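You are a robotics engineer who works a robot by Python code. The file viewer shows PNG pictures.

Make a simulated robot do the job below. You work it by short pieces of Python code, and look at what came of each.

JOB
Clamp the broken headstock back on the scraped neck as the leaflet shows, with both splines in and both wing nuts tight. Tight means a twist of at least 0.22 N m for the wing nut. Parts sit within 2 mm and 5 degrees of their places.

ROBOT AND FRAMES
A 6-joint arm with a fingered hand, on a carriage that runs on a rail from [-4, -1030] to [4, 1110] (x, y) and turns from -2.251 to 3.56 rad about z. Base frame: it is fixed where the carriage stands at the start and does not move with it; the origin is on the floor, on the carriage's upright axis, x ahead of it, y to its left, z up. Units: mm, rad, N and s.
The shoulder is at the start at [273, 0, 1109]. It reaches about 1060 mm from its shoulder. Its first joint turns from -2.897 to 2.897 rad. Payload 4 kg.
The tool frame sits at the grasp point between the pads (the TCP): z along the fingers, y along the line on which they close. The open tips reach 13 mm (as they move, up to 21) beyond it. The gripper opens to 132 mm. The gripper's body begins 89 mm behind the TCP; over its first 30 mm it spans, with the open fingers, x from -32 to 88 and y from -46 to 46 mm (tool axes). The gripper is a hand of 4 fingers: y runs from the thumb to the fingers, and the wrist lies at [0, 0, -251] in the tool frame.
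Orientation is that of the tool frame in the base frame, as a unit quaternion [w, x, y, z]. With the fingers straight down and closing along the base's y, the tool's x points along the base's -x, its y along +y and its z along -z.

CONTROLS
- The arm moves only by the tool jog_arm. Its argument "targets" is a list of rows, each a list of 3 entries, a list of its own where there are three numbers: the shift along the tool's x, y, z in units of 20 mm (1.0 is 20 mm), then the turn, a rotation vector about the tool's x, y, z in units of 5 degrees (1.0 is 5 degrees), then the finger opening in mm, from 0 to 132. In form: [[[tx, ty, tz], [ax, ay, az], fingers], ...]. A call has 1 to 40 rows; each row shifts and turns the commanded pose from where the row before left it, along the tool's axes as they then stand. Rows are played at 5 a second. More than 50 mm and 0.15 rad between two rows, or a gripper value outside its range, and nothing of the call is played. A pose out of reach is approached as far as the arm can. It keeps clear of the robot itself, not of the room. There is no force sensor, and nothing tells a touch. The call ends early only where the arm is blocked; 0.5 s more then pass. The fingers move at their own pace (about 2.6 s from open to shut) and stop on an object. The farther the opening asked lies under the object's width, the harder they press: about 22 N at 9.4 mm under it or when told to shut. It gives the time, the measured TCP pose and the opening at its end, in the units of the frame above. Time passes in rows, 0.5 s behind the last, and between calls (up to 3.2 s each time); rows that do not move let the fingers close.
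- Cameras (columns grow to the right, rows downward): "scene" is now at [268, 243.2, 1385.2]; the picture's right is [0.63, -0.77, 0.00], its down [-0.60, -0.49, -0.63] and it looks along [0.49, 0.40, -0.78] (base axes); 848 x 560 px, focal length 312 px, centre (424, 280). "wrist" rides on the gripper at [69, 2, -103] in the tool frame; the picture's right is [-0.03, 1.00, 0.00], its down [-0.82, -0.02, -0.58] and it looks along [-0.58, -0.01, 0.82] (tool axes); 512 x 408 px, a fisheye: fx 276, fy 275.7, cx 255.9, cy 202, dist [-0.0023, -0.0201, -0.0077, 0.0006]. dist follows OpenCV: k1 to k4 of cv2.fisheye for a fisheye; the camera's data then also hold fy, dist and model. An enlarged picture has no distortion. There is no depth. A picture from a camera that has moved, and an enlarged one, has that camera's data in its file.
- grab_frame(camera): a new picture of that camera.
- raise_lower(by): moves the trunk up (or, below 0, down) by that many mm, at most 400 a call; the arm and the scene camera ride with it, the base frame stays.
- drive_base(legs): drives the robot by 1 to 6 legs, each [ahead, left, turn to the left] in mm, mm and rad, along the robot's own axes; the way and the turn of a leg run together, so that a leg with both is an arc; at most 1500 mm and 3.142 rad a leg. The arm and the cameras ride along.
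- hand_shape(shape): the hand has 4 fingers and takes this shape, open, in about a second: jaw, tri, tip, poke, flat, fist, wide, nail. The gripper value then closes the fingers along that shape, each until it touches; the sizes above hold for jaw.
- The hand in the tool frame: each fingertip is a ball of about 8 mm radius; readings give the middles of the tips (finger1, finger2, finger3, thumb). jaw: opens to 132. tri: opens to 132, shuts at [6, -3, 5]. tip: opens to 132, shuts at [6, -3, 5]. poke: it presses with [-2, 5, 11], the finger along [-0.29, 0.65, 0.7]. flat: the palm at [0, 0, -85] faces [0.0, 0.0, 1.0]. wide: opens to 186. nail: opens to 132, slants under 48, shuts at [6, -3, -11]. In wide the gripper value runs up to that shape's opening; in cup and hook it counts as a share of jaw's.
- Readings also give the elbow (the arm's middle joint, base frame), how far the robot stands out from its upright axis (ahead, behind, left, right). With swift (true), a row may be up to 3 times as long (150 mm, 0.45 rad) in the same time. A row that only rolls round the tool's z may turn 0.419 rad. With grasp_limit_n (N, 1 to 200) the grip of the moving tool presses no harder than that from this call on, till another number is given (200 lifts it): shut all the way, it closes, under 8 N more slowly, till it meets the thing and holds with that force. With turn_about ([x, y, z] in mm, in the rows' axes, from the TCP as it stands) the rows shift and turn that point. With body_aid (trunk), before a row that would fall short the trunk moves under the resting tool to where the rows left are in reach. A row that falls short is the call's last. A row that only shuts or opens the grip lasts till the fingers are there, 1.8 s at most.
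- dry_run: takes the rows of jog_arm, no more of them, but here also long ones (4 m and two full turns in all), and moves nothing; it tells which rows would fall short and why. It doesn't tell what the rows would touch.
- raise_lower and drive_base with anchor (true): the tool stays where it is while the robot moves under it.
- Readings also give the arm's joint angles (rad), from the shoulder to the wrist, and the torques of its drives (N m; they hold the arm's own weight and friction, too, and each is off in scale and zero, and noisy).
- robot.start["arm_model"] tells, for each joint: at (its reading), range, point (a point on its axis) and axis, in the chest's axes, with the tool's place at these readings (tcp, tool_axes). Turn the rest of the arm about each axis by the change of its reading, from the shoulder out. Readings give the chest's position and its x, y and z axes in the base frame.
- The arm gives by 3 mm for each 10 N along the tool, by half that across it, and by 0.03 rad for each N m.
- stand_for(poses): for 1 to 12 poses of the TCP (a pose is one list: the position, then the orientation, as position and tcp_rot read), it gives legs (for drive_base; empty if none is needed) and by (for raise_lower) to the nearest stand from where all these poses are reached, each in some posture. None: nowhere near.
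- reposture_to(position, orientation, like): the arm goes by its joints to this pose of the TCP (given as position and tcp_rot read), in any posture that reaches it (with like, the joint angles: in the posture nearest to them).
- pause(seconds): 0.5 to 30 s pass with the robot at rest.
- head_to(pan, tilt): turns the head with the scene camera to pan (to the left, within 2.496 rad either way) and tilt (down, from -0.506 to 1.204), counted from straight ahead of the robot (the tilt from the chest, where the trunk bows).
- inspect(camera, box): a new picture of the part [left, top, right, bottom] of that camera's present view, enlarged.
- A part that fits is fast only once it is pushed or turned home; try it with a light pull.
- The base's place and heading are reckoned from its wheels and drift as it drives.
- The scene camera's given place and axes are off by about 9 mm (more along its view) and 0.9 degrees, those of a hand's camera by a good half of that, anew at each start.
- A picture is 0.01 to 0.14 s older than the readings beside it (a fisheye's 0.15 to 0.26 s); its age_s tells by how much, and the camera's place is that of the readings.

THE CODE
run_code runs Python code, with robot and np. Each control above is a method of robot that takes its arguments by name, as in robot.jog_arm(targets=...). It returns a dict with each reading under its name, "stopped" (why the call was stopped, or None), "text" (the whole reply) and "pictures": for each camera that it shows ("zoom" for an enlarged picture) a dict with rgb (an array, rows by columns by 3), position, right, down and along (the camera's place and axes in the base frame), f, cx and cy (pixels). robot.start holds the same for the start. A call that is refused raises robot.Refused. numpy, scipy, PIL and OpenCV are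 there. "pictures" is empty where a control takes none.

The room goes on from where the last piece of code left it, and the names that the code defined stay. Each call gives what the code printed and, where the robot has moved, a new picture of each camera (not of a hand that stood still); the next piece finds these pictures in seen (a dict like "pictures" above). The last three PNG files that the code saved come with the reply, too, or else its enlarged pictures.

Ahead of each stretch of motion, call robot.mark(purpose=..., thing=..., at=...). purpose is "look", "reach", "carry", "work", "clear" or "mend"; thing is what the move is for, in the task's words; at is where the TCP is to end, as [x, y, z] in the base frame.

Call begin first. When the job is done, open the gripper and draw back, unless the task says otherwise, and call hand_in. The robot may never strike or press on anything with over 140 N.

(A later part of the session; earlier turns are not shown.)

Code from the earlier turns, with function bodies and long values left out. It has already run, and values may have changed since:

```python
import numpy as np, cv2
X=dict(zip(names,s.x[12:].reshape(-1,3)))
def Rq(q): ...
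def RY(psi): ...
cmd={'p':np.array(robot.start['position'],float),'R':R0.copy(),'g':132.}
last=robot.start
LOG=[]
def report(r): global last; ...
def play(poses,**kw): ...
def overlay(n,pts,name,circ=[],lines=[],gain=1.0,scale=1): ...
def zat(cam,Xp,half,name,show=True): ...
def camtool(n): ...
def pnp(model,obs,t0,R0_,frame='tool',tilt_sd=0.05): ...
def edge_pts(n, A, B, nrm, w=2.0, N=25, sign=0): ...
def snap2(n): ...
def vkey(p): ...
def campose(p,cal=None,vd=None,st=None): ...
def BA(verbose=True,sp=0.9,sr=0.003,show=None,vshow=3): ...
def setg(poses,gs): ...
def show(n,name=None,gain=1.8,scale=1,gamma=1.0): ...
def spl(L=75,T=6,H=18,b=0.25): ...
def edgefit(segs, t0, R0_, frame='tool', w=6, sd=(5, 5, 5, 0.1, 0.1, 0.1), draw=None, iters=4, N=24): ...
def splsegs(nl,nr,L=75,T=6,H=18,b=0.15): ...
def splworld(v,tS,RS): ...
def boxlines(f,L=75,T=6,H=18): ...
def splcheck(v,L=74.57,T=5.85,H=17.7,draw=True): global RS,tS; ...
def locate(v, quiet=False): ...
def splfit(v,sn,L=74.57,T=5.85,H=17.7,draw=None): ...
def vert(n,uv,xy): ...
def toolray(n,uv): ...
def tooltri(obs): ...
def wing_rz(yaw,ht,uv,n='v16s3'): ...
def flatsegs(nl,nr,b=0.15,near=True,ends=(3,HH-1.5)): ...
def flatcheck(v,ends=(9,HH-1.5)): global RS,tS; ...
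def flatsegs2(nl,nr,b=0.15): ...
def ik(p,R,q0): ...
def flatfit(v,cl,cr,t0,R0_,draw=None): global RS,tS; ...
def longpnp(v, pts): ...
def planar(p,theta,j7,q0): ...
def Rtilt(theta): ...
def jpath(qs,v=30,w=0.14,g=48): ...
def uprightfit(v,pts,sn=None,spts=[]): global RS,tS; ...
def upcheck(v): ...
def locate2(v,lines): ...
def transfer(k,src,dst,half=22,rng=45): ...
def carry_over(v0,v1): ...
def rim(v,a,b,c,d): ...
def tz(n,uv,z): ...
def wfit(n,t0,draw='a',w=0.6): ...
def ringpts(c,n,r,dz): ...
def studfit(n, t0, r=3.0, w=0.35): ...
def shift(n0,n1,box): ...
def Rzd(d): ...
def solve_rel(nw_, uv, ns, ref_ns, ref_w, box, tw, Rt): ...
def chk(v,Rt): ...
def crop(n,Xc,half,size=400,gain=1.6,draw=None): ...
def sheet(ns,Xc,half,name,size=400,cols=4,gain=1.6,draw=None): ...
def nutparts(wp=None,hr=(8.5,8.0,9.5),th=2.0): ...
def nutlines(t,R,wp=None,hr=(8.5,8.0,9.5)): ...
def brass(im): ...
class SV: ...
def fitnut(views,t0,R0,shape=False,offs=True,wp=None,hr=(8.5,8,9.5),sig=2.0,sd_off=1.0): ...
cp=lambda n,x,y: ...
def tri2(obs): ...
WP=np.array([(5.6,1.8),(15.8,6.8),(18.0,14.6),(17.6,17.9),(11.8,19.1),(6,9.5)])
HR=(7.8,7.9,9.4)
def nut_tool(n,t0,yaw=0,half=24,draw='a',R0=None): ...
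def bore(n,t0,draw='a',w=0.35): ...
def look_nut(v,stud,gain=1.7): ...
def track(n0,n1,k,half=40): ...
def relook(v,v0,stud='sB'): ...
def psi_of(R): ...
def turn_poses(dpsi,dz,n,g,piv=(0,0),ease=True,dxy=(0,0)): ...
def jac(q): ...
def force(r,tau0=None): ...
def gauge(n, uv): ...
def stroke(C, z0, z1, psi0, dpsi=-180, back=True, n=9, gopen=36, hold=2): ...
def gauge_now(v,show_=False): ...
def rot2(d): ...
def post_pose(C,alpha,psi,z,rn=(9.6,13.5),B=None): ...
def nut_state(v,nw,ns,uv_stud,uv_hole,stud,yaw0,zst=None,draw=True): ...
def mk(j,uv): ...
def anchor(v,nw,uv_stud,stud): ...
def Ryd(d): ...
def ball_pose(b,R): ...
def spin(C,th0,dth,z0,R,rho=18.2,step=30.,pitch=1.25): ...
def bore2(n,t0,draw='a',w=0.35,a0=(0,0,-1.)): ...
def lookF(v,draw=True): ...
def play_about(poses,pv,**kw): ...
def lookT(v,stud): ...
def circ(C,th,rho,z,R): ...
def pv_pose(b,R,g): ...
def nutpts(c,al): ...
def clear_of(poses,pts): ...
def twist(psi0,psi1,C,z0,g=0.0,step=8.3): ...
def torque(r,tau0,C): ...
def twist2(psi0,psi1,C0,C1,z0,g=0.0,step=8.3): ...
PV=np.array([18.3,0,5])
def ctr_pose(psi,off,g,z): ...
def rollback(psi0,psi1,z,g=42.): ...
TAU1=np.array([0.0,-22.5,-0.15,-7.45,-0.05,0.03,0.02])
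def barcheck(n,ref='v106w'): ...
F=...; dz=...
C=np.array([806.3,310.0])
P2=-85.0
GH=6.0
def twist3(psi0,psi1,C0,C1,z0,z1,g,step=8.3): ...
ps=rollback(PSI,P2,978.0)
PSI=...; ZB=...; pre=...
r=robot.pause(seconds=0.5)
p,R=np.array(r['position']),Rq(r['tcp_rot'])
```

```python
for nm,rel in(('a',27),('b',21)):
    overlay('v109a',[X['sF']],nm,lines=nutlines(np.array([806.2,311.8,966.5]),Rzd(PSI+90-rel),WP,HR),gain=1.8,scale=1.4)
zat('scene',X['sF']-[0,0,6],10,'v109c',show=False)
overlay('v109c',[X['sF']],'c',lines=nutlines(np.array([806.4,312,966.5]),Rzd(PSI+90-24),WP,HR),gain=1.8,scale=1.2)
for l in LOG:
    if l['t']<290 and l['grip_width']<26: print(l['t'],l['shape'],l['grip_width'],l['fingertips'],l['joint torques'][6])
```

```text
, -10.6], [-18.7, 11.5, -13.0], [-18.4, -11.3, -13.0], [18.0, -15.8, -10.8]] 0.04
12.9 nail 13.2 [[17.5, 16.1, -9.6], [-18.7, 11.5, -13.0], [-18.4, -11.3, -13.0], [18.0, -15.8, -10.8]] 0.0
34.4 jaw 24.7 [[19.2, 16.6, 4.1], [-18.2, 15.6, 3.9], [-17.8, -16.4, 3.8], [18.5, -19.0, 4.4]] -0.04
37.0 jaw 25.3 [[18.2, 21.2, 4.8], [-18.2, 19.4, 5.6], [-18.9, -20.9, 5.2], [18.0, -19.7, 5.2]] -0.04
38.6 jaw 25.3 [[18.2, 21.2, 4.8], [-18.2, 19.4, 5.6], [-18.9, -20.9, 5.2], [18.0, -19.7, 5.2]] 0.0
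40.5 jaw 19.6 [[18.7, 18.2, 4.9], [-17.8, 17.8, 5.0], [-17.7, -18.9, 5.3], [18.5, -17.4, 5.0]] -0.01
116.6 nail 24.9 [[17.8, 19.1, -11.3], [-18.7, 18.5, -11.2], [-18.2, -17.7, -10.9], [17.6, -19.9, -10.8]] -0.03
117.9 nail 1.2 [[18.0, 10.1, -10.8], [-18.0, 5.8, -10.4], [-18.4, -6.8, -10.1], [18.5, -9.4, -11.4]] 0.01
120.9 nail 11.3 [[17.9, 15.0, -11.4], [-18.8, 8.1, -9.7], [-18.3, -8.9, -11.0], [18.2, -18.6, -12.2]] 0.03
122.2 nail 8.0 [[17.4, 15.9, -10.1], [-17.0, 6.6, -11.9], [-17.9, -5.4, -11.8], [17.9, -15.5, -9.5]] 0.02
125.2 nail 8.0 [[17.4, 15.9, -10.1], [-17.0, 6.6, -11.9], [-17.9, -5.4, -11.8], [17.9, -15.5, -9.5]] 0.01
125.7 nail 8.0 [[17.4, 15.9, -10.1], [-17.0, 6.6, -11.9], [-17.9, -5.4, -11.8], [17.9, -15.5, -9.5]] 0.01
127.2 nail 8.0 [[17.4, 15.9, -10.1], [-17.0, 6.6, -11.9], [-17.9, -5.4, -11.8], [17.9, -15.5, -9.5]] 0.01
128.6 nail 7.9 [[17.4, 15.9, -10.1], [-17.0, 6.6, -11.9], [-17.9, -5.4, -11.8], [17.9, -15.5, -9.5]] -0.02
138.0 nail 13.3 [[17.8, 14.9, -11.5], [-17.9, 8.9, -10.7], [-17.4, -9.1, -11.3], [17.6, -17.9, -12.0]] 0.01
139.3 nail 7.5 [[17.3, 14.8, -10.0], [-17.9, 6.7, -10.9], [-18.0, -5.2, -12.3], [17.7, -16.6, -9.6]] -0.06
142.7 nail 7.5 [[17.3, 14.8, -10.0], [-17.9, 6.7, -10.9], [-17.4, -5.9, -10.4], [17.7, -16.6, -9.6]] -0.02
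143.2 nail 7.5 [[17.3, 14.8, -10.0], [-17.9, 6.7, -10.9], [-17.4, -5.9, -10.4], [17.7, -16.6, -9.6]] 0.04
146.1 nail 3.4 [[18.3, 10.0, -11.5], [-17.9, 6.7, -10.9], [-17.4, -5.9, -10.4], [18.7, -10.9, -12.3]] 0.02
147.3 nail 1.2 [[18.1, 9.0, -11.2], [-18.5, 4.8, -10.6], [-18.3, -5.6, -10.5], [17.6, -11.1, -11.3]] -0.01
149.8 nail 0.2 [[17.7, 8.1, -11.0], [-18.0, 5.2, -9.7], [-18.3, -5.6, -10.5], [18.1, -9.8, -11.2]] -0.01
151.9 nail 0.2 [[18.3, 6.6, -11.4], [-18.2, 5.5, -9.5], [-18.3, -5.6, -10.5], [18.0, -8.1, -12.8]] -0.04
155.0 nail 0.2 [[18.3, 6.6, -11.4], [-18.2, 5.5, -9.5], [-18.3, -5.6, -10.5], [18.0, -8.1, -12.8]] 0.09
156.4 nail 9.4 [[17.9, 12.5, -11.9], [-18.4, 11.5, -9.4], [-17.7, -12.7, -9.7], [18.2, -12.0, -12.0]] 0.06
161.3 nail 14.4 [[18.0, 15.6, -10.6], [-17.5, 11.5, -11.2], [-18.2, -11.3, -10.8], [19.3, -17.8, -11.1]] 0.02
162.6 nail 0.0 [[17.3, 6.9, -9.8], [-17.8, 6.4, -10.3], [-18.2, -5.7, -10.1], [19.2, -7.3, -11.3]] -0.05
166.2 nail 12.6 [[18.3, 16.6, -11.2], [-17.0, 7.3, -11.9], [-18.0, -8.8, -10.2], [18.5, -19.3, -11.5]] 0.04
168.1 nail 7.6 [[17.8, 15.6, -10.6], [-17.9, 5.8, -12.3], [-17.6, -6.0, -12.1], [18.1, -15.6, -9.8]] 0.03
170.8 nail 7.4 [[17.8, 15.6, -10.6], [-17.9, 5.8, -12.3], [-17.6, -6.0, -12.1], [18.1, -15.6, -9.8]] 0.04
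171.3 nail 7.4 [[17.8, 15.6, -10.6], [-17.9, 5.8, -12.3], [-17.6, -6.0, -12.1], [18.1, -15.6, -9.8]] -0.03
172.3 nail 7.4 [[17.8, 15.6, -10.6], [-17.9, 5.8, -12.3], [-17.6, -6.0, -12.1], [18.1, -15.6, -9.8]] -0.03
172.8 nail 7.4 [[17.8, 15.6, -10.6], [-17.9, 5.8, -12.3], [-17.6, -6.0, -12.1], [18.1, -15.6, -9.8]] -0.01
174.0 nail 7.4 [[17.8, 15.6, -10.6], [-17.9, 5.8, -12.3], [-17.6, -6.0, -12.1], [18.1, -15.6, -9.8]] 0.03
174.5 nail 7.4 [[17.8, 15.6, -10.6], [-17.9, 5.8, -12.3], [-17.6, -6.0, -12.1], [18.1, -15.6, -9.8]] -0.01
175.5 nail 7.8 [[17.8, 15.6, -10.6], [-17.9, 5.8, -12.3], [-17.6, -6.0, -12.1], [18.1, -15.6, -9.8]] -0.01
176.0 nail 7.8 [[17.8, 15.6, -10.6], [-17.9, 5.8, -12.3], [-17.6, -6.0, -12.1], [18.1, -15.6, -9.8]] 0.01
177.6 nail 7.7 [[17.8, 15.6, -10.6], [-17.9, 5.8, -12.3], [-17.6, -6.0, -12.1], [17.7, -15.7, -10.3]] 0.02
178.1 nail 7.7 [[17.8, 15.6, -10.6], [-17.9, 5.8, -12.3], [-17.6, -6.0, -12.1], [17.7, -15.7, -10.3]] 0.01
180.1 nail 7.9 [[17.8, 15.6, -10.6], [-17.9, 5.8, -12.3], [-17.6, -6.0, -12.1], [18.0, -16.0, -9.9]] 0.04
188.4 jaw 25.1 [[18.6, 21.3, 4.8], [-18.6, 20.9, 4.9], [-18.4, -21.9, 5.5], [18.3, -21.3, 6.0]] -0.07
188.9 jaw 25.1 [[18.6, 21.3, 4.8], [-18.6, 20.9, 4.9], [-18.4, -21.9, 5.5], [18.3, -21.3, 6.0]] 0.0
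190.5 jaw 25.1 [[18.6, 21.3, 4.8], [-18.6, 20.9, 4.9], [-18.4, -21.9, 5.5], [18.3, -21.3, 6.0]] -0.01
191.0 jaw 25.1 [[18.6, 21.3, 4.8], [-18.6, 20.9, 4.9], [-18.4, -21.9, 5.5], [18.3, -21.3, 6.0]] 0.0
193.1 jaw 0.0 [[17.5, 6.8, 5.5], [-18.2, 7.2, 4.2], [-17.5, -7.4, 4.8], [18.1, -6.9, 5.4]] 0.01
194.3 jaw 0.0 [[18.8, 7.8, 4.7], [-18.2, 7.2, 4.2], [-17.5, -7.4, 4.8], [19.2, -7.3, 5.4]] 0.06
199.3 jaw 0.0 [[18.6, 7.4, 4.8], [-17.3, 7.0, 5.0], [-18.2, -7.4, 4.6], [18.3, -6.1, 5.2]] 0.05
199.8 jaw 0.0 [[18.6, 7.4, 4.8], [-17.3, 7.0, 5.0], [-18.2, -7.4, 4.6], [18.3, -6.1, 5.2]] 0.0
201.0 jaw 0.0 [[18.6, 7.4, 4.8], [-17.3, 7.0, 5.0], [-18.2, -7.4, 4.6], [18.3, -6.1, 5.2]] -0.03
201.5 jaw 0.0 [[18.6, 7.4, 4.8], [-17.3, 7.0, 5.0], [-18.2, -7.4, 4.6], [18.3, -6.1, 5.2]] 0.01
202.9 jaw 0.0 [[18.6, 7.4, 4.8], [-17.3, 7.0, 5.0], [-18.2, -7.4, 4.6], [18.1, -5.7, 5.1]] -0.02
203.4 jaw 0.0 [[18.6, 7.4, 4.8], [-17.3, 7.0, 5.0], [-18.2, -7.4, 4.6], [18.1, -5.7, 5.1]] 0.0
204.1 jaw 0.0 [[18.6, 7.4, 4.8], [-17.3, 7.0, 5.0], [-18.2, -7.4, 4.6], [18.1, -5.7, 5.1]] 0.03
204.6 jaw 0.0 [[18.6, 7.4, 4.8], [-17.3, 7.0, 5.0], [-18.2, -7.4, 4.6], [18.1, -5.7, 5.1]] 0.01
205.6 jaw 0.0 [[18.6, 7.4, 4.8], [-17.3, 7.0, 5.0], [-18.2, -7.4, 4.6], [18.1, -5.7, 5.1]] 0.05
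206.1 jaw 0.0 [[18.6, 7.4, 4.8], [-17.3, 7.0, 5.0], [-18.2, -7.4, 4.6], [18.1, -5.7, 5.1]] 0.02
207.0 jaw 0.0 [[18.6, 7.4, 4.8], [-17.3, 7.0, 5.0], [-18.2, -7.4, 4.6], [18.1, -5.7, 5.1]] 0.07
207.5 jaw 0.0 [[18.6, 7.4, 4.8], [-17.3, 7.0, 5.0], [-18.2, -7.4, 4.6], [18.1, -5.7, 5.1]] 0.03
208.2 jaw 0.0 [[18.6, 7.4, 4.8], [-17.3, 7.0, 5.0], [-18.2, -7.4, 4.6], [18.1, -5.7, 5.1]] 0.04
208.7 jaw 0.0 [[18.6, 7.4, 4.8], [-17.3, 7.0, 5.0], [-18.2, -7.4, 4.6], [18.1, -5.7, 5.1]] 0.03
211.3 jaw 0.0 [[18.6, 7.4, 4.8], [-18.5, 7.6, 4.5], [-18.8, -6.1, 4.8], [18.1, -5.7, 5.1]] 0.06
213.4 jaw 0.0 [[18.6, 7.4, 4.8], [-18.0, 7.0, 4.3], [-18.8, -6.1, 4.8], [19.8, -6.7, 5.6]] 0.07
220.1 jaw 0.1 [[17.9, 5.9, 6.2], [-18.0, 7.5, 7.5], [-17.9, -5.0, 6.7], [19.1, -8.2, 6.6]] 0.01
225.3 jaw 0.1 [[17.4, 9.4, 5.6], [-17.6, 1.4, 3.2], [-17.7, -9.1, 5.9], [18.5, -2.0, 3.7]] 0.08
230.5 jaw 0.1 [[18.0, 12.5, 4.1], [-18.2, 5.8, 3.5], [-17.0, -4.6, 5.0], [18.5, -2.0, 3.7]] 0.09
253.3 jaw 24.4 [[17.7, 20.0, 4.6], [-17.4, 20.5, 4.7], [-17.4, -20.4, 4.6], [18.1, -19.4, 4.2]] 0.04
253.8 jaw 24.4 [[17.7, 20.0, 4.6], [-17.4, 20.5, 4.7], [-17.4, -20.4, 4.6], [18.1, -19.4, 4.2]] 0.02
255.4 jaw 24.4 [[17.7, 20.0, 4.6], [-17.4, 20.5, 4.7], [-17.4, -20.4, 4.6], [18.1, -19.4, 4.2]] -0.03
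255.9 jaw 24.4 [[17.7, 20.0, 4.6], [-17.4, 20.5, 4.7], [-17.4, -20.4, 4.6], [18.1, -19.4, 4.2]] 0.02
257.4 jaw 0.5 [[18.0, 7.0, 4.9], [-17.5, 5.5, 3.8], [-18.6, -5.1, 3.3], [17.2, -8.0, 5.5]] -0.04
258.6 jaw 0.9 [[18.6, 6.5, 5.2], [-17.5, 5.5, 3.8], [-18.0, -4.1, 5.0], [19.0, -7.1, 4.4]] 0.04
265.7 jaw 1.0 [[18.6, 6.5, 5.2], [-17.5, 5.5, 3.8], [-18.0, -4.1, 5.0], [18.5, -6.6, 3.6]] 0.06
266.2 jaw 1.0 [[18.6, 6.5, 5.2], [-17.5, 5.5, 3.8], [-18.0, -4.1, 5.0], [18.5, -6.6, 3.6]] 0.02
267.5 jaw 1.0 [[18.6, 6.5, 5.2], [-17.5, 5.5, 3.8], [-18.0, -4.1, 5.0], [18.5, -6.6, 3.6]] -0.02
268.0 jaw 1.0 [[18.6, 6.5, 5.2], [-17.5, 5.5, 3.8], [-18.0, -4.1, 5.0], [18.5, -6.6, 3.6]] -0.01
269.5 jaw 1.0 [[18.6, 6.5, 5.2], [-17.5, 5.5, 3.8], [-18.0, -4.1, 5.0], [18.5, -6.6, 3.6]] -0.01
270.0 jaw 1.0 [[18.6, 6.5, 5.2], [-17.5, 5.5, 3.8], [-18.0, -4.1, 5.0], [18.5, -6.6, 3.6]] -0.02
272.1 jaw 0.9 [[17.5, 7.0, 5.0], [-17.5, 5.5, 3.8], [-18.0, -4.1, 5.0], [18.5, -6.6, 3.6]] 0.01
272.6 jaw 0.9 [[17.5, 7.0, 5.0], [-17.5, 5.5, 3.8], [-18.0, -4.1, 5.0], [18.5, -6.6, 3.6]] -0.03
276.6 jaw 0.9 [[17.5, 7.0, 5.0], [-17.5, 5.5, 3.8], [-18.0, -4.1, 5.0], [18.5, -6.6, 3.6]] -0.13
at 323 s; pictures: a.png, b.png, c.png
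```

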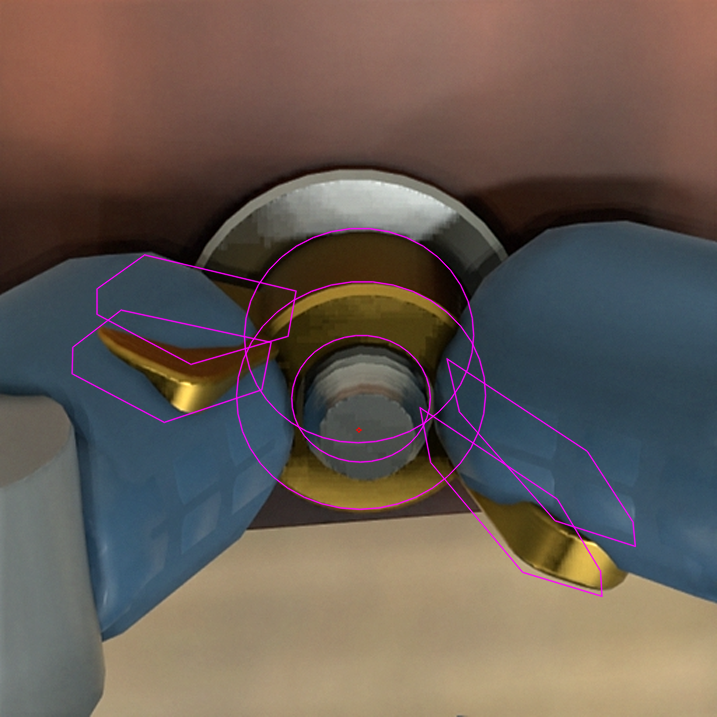

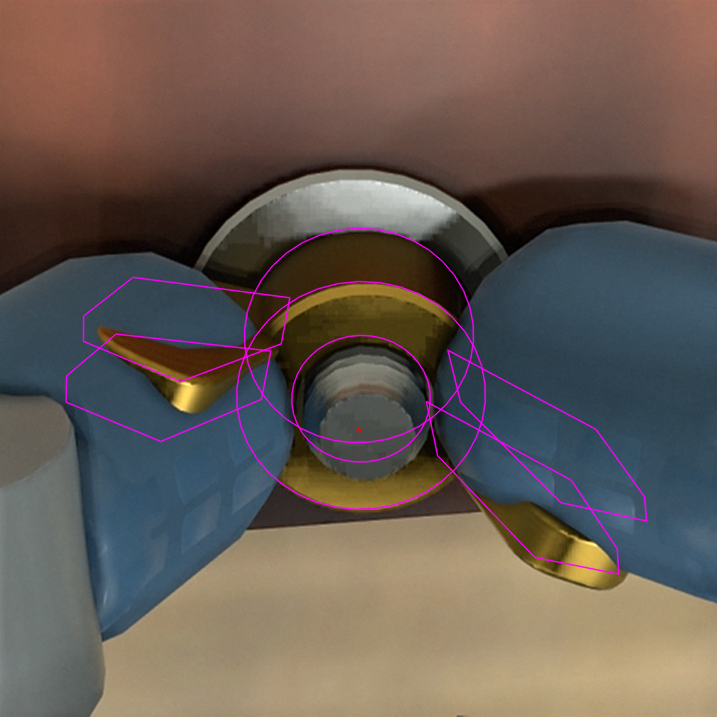

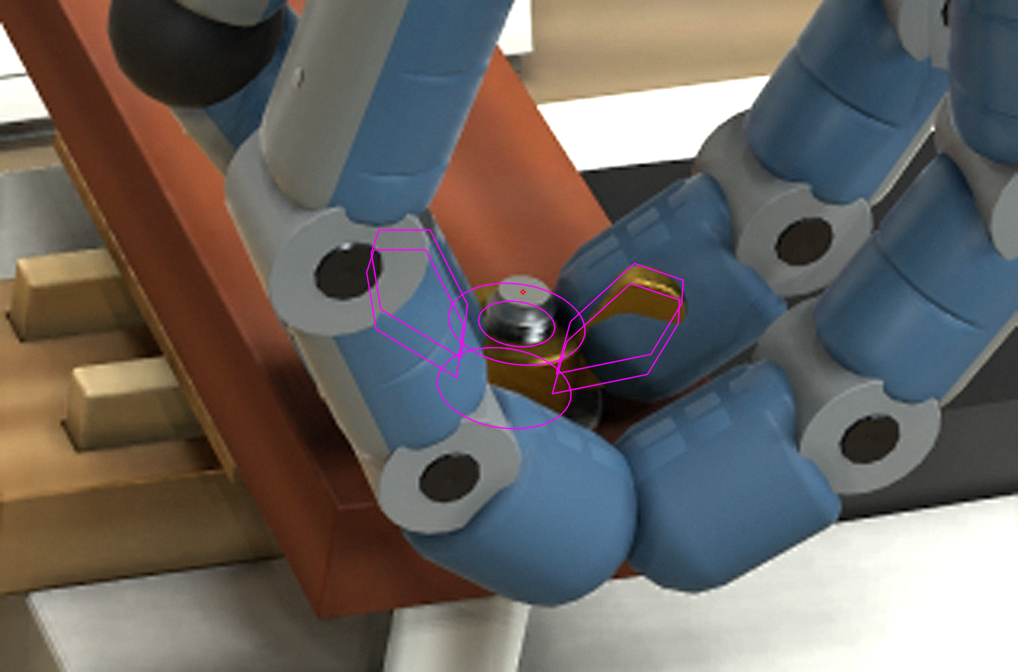

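```python
tgt=-209;z1=ZB-0.08
robot.mark(purpose='work',thing='front wing nut',at=[float(a) for a in pv_pose([*C,ZB],RY(tgt),0)[0]])
r=play(twist3(PSI,tgt,C,C,ZB,z1,GH));ZB=z1;PSI=tgt;torque(r,TAU1,C)
r=robot.pause(seconds=0.5);report(r);torque(r,TAU1,C)
lookT('v110','sF');p,R=np.array(r['position']),Rq(r['tcp_rot']);print('pv meas',p+R@PV,PSI);barcheck('v110w')
overlay('v110a',[X['sF']],'b',lines=nutlines(np.array([806.3,311.9,966.45]),Rzd(PSI+90-20),WP,HR),gain=1.8,scale=1.4)
overlay('v110s',[X['sF']],'c',lines=nutlines(np.array([806.4,312,966.45]),Rzd(PSI+90-20),WP,HR),gain=1.8,scale=1.2)
```

```text
t 324.4 stop None pos [791.1 320.4 980.9] err [0.81 1.53 0.12] roterr(deg) [-0.17 -0.19  0.04] grip 10.7
  q [0.185, 0.473, 0.0, 1.878, -0.003, 0.785, 1.892] tau [1.17, -21.98, -0.11, -8.36, -0.32, -0.71, 0.18] chest [272.6, 417.9, 1107.5]
F [ 2.5 -2.5 -1.7] Mz tcp -0.154  about stud -0.141 tips [[18.1, 12.2, 4.1], [-18.3, 5.9, 1.9], [-18.2, -6.6, 1.7], [19.1, -12.3, 4.9]]
t 324.9 stop None pos [791.  320.4 980.9] err [0.71 1.53 0.12] roterr(deg) [-0.17 -0.19  0.04] grip 10.7
  q [0.185, 0.473, 0.0, 1.878, -0.003, 0.785, 1.892] tau [1.19, -22.01, -0.1, -8.6, -0.36, -0.61, 0.16] chest [272.6, 417.9, 1107.5]
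F [ 2.2 -2.6 -1.1] Mz tcp -0.132  about stud -0.115 tips [[18.1, 12.2, 4.1], [-18.3, 5.9, 1.9], [-18.2, -6.6, 1.7], [19.1, -12.3, 4.9]]
pv meas [807.03 311.52 975.98] -209
v110w front-left [-1.55  3.3 ] 0.658389 leaflet [ 0.2  -0.02] 0.9979636 spline [-0.1  -0.16] 0.96063864 far [ 1.07 -1.87] 0.9963216
at 325 s; pictures: scene, wrist, a.png, b.png, c.png
```

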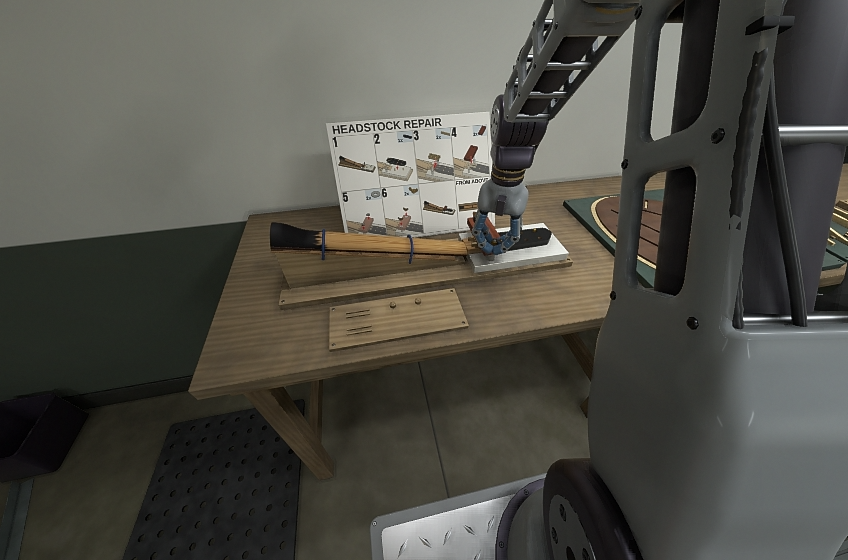

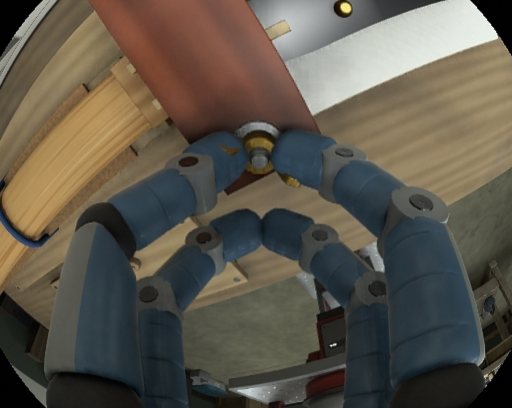

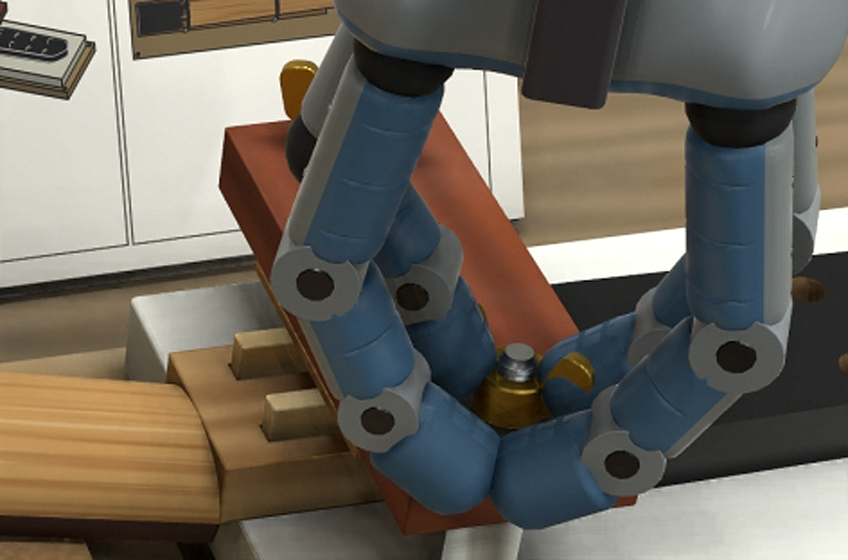

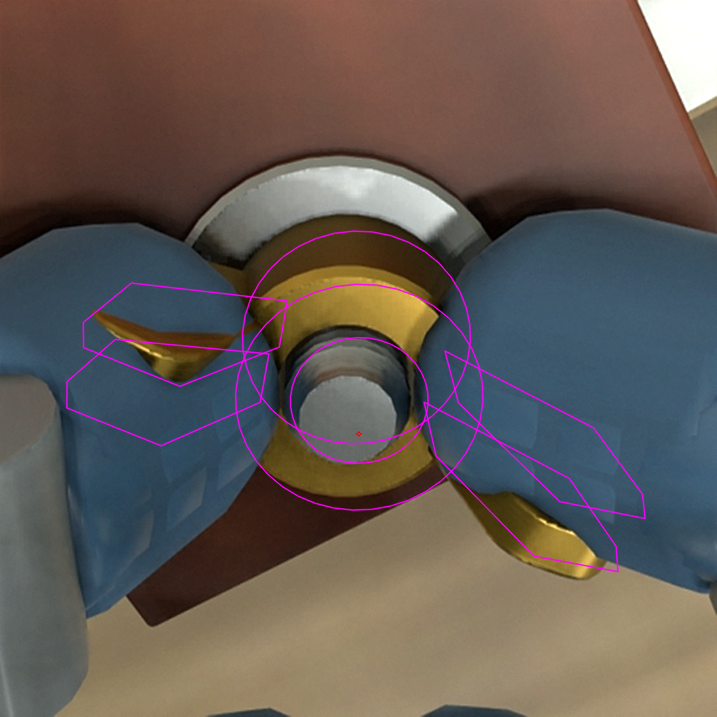

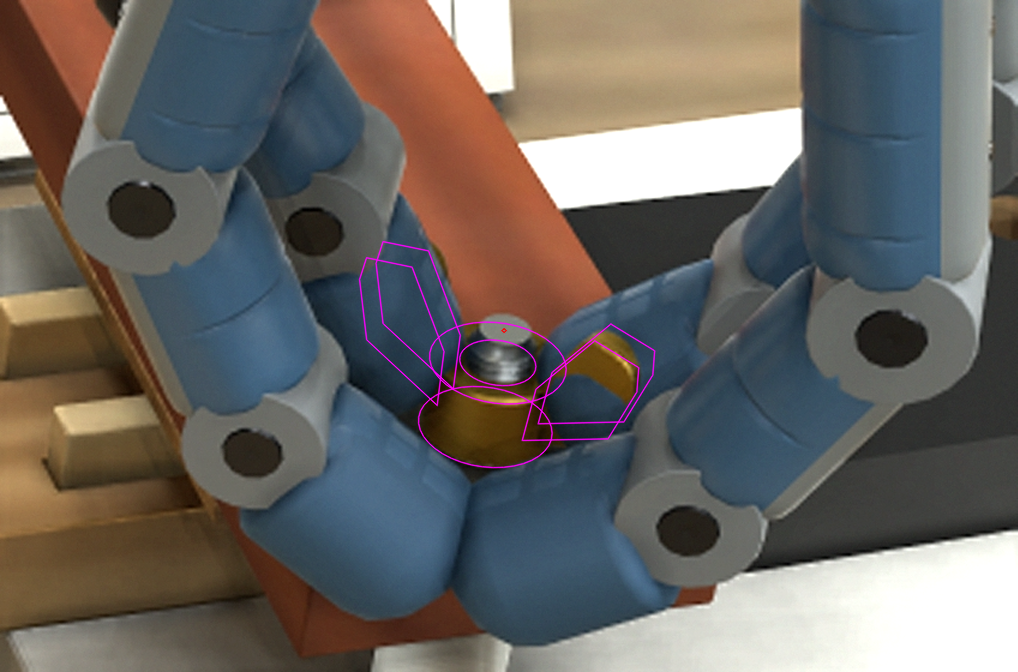

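```python
robot.mark(purpose='work',thing='front wing nut',at=[float(a) for a in pv_pose([*C,ZB],RY(-264),0)[0]])
for tgt in(-240,-264):
    z1=ZB+1.25*(tgt-PSI)/360
    r=play(twist3(PSI,tgt,C,C,ZB,z1,GH));ZB=z1;PSI=tgt
    M=torque(r,TAU1,C);print('   pv',np.array(r['position'])+Rq(r['tcp_rot'])@PV)
    if M<-0.27 or r['stopped']: break
r=robot.pause(seconds=0.5);report(r);torque(r,TAU1,C)
lookT('v111','sF');p,R=np.array(r['position']),Rq(r['tcp_rot']);print('pv meas',p+R@PV,PSI);barcheck('v111w')
overlay('v111a',[X['sF']],'b',lines=nutlines(np.array([806.3,311.9,966.3]),Rzd(PSI+90-23),WP,HR),gain=1.8,scale=1.4)
overlay('v111s',[X['sF']],'c',lines=nutlines(np.array([806.4,312,966.3]),Rzd(PSI+90-23),WP,HR),gain=1.8,scale=1.2)
```

```text
t 326.4 stop None pos [797.5 328.9 982. ] err [0.35 3.05 1.33] roterr(deg) [-0.2   0.11  0.25] grip 9.5
  q [0.169, 0.485, 0.0, 1.855, -0.005, 0.803, 2.447] tau [0.15, -23.4, -0.14, -7.78, -0.16, -0.21, 0.14] chest [272.6, 417.8, 1107.5]
F [ 0.7 -0.7  0.8] Mz tcp -0.092  about stud -0.100 tips [[18.2, 12.0, 5.3], [-18.3, 5.9, 1.9], [-18.2, -6.6, 1.7], [17.8, -12.5, 5.4]]
   pv [806.71 313.08 977.04]
t 327.7 stop None pos [805.7 331.  980.9] err [1.31 2.8  0.31] roterr(deg) [-0.25  0.07  0.32] grip 6.9
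  q [0.162, 0.497, 0.0, 1.831, -0.007, 0.813, 2.875] tau [-0.19, -22.8, -0.14, -7.63, 0.13, -0.24, 0.15] chest [272.6, 417.7, 1107.5]
F [ 1.1  0.4 -0.2] Mz tcp -0.127  about stud -0.150 tips [[18.4, 12.7, 4.8], [-18.5, 6.2, 3.5], [-17.6, -6.4, 3.0], [17.8, -12.5, 5.4]]
   pv [807.71 312.79 975.98]
t 328.2 stop None pos [805.7 330.9 981.2] err [1.31 2.7  0.61] roterr(deg) [-0.16 -0.01  0.32] grip 5.5
  q [0.162, 0.497, 0.0, 1.831, -0.007, 0.813, 2.875] tau [-0.92, -22.56, -0.16, -7.23, 0.26, -0.15, 0.16] chest [272.6, 417.7, 1107.5]
F [ 0.8  1.5 -0.7] Mz tcp -0.118  about stud -0.136 tips [[17.9, 12.8, 6.0], [-18.6, 7.2, 4.2], [-18.4, -6.6, 4.9], [16.9, -11.9, 6.0]]
pv meas [807.72 312.7  976.25] -264
v111w front-left [-2.61  3.22] 0.81725794 leaflet [-0.52 -0.  ] 0.99276394 spline [-1.17 -0.07] 0.9014072 far [ 0.15 -1.87] 0.90472245
at 328 s; pictures: scene, wrist, a.png, b.png, c.png
```

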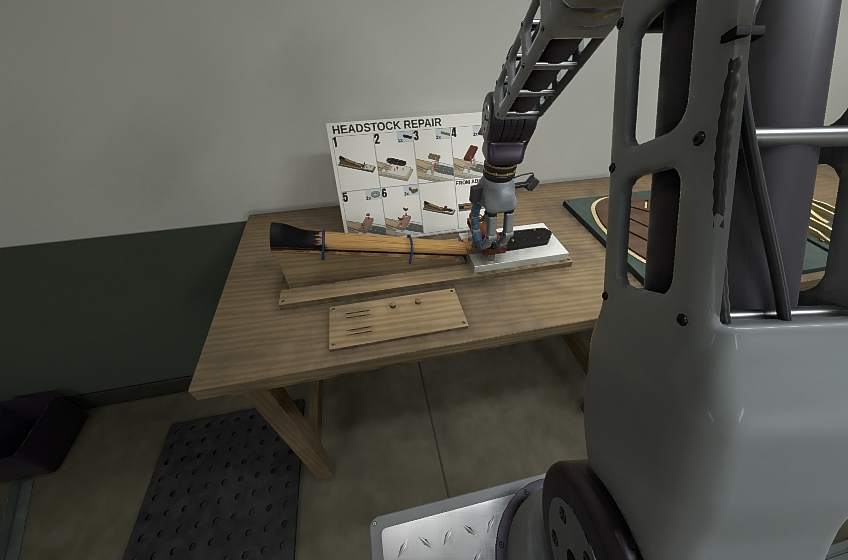

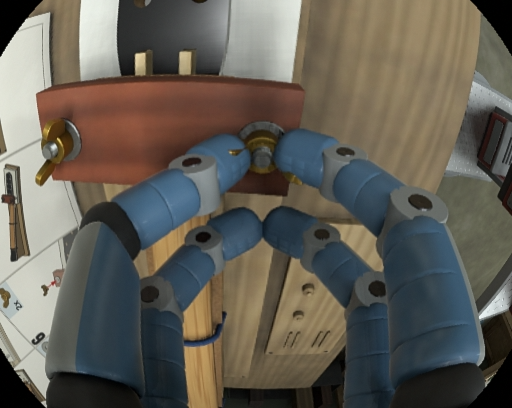

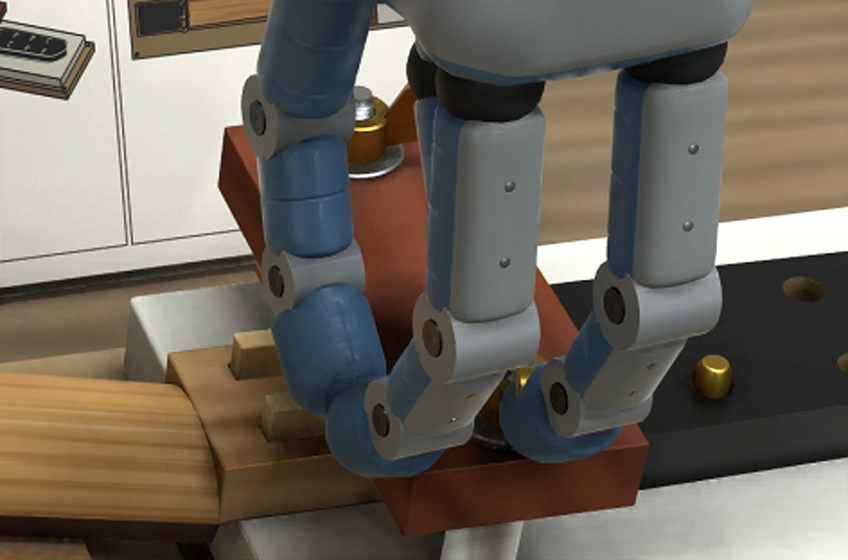

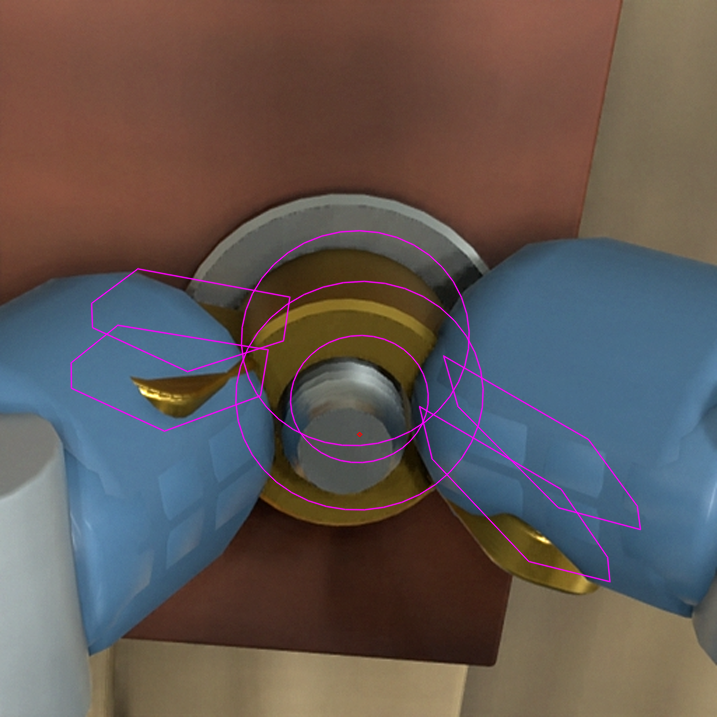

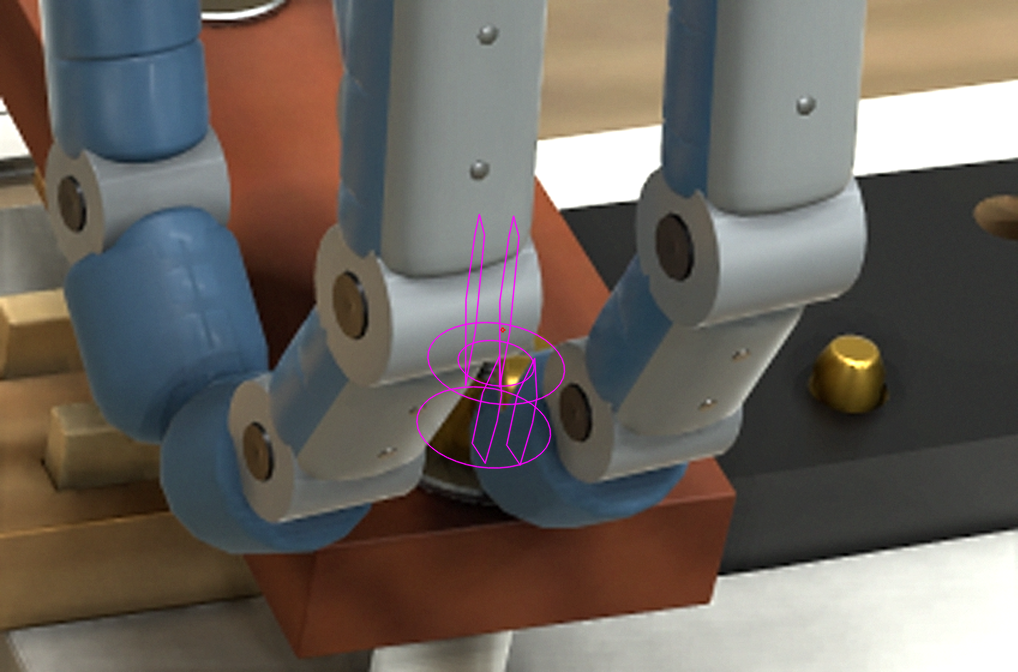

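```python
ZB=975.2;P2=-65.0;GH=0.0
ps=rollback(PSI,P2,977.0);ps[-1]=ctr_pose(P2,PV[0],34.,ZB)
robot.mark(purpose='reach',thing='front wing nut',at=[float(a) for a in ps[-1][0]])
r=play(ps);PSI=P2;print('pv',np.array(r['position'])+Rq(r['tcp_rot'])@PV)
robot.mark(purpose='work',thing='front wing nut',at=[float(a) for a in pv_pose([*C,ZB],RY(-197),0)[0]])
pre=[(cmd['p'].copy(),cmd['R'].copy(),GH)]
for tgt in(-139,-197):
    z1=ZB+1.25*(tgt-PSI)/360
    r=play(pre+twist3(PSI,tgt,C,C,ZB,z1,GH));pre=[];ZB=z1;PSI=tgt
    M=torque(r,TAU1,C);print('   pv',np.array(r['position'])+Rq(r['tcp_rot'])@PV)
    if M<-0.27 or M>-0.08 or r['stopped']: break
r=robot.pause(seconds=0.5);report(r);torque(r,TAU1,C)
lookT('v112','sF');p,R=np.array(r['position']),Rq(r['tcp_rot']);print('pv meas',p+R@PV,PSI);barcheck('v112w')
overlay('v112a',[X['sF']],'b',lines=nutlines(np.array([806.3,311.9,965.9]),Rzd(PSI+90-23),WP,HR),gain=1.8,scale=1.4)
overlay('v112s',[X['sF']],'c',lines=nutlines(np.array([806.4,312,965.9]),Rzd(PSI+90-23),WP,HR),gain=1.8,scale=1.2)
```

```text
t 332.9 stop None pos [814.4 295.9 981.2] err [0.37 2.49 1.  ] roterr(deg) [-0.09 -0.35 -0.09] grip 33.8
  q [0.223, 0.527, 0.0, 1.785, 0.0, 0.826, -0.661] tau [-0.1, -22.86, -0.21, -7.9, -0.13, 0.07, 0.02] chest [272.6, 417.8, 1107.5]
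pv [806.72 312.49 976.13]
t 336.4 stop None pos [794.7 302.8 980.5] err [2.21 4.81 0.56] roterr(deg) [ 0.72 -0.95  4.18] grip 5.2
  q [0.227, 0.485, 0.0, 1.859, 0.023, 0.785, 0.539] tau [6.47, -22.0, -0.04, -5.69, 0.26, 1.65, 2.48] chest [272.8, 418.0, 1107.4]
F [-8.  -6.   2.3] Mz tcp -2.452  about stud -2.440 tips [[18.7, 12.1, 4.9], [-18.3, 5.3, 4.2], [-18.3, -3.8, 4.2], [10.3, -10.5, 4.5]]
   pv [807.68 315.84 975.88]
t 336.9 stop None pos [794.7 302.7 980.5] err [2.21 4.71 0.56] roterr(deg) [ 0.83 -0.91  4.28] grip 5.4
  q [0.227, 0.485, 0.0, 1.859, 0.024, 0.785, 0.538] tau [6.06, -22.77, 0.05, -5.19, 0.22, 1.5, 2.45] chest [272.8, 417.9, 1107.4]
F [-7.6 -5.8  2.1] Mz tcp -2.400  about stud -2.388 tips [[18.7, 12.1, 4.9], [-18.3, 5.3, 4.2], [-18.3, -3.8, 4.2], [10.3, -10.5, 4.5]]
pv meas [807.65 315.78 975.9 ] -139
v112w front-left [-0.78  3.1 ] 0.84869397 leaflet [ 1.   -0.47] 0.9804413 spline [ 0.72 -0.38] 0.9633351 far [ 2.26 -2.74] 0.9952985
at 337 s; pictures: scene, wrist, a.png, b.png, c.png
```

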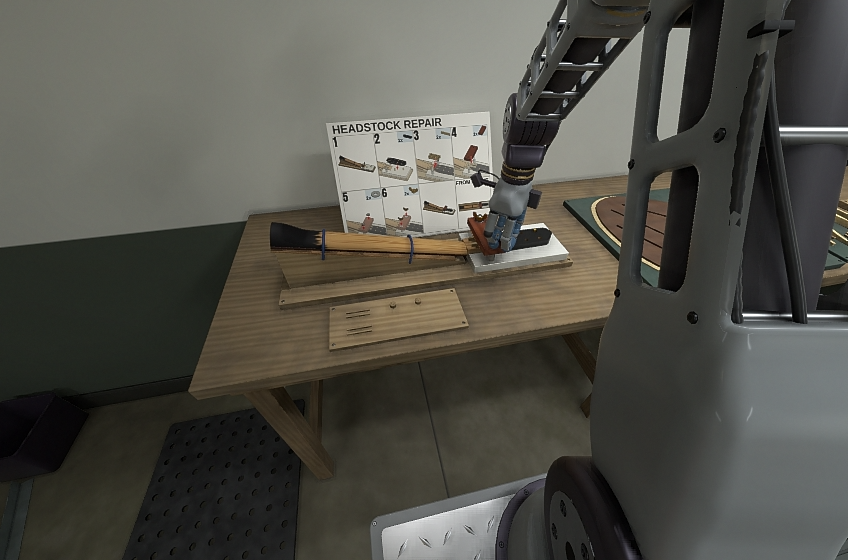

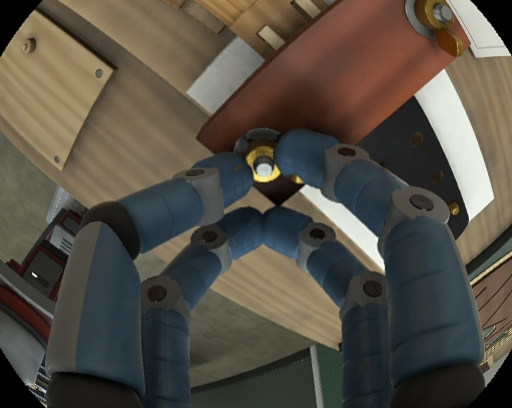

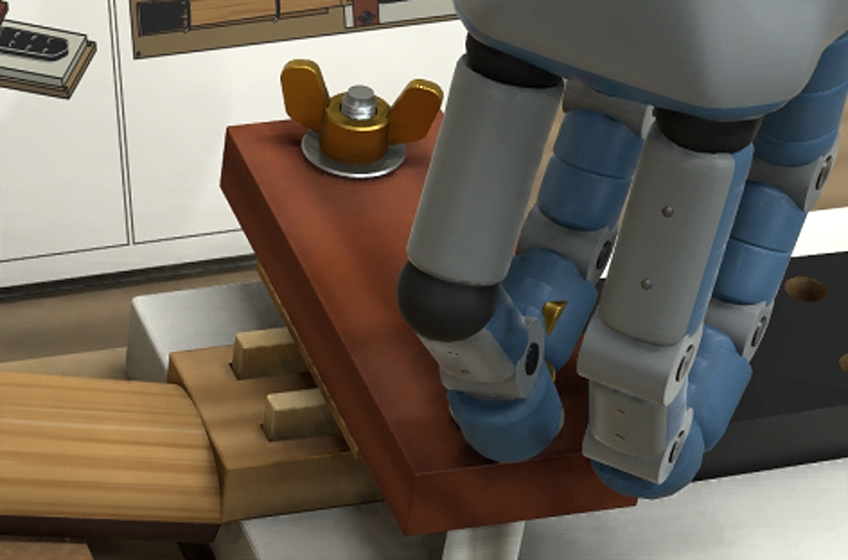

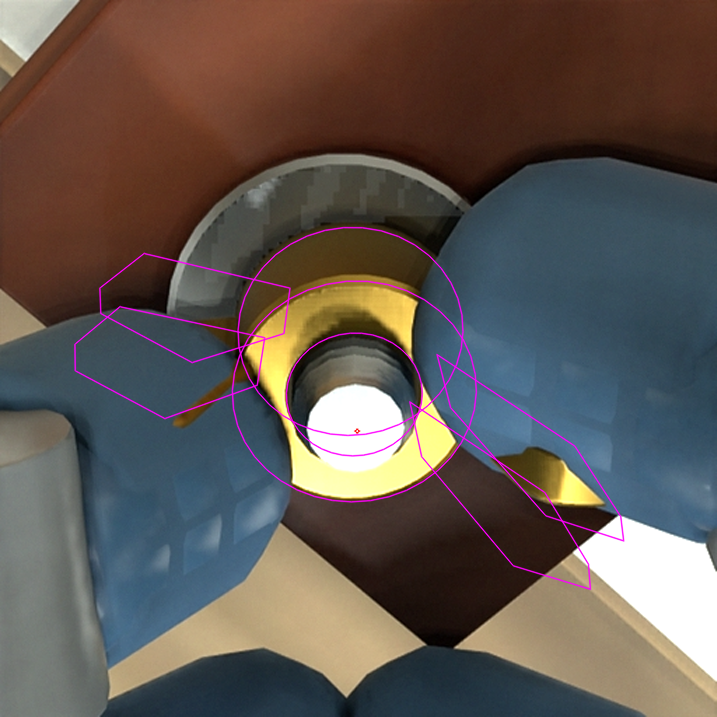

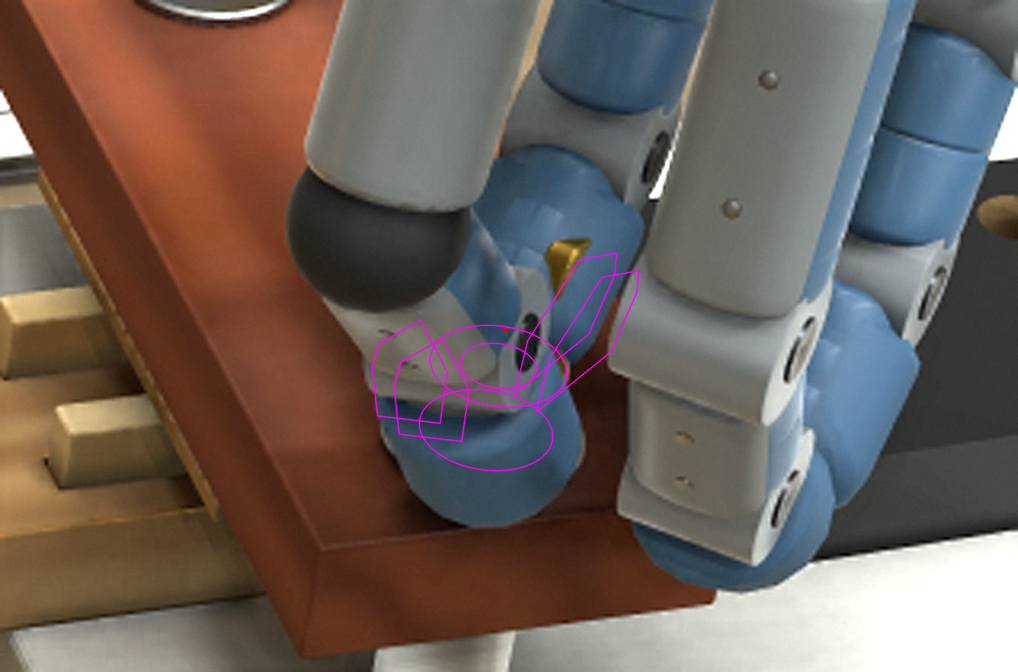

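```python
robot.mark(purpose='clear',thing='front wing nut',at=[float(a) for a in pv_pose([*C,ZB],RY(-116),42)[0]])
ps=[pv_pose([*C,ZB],RY(a),0.) for a in(-132,-124,-116)]+[pv_pose([*C,ZB],RY(-116),42.)]
r=play(ps);PSI=-116;torque(r,TAU1,C)
lookT('v113','sF');barcheck('v113w')
overlay('v113a',[X['sF']],'b',lines=nutlines(np.array([806.3,311.9,966.1]),Rzd(-57),WP,HR),gain=1.8,scale=1.4)
zat('scene',X['sB']-[0,0,6],10,'v113r',show=False)
overlay('v113r',[X['sB']],'c',lines=nutlines(np.array([906.5,311.7,966.2]),Rzd(60),WP,HR),gain=1.8,scale=1.2)
```

```text
t 339.1 stop None pos [797.  296.6 981.6] err [-1.28  3.05  1.66] roterr(deg) [ 0.02 -0.26  0.01] grip 42.8
  q [0.229, 0.497, 0.0, 1.836, 0.002, 0.805, 0.223] tau [-0.18, -22.38, -0.22, -7.73, -0.05, 0.02, -0.02] chest [272.6, 417.7, 1107.5]
F [0.2 0.2 0.2] Mz tcp 0.043  about stud 0.043 tips [[18.6, 30.7, 5.1], [-18.0, 27.8, 4.9], [-18.3, -28.3, 4.7], [17.6, -29.3, 4.7]]
v113w front-left [-1.92  3.94] 0.7814261 leaflet [-0.33 -0.08] 0.9955803 spline [-0.53 -0.2 ] 0.9523152 far [ 0.76 -1.97] 0.9950108
at 339 s; pictures: scene, wrist, a.png, b.png, c.png
```

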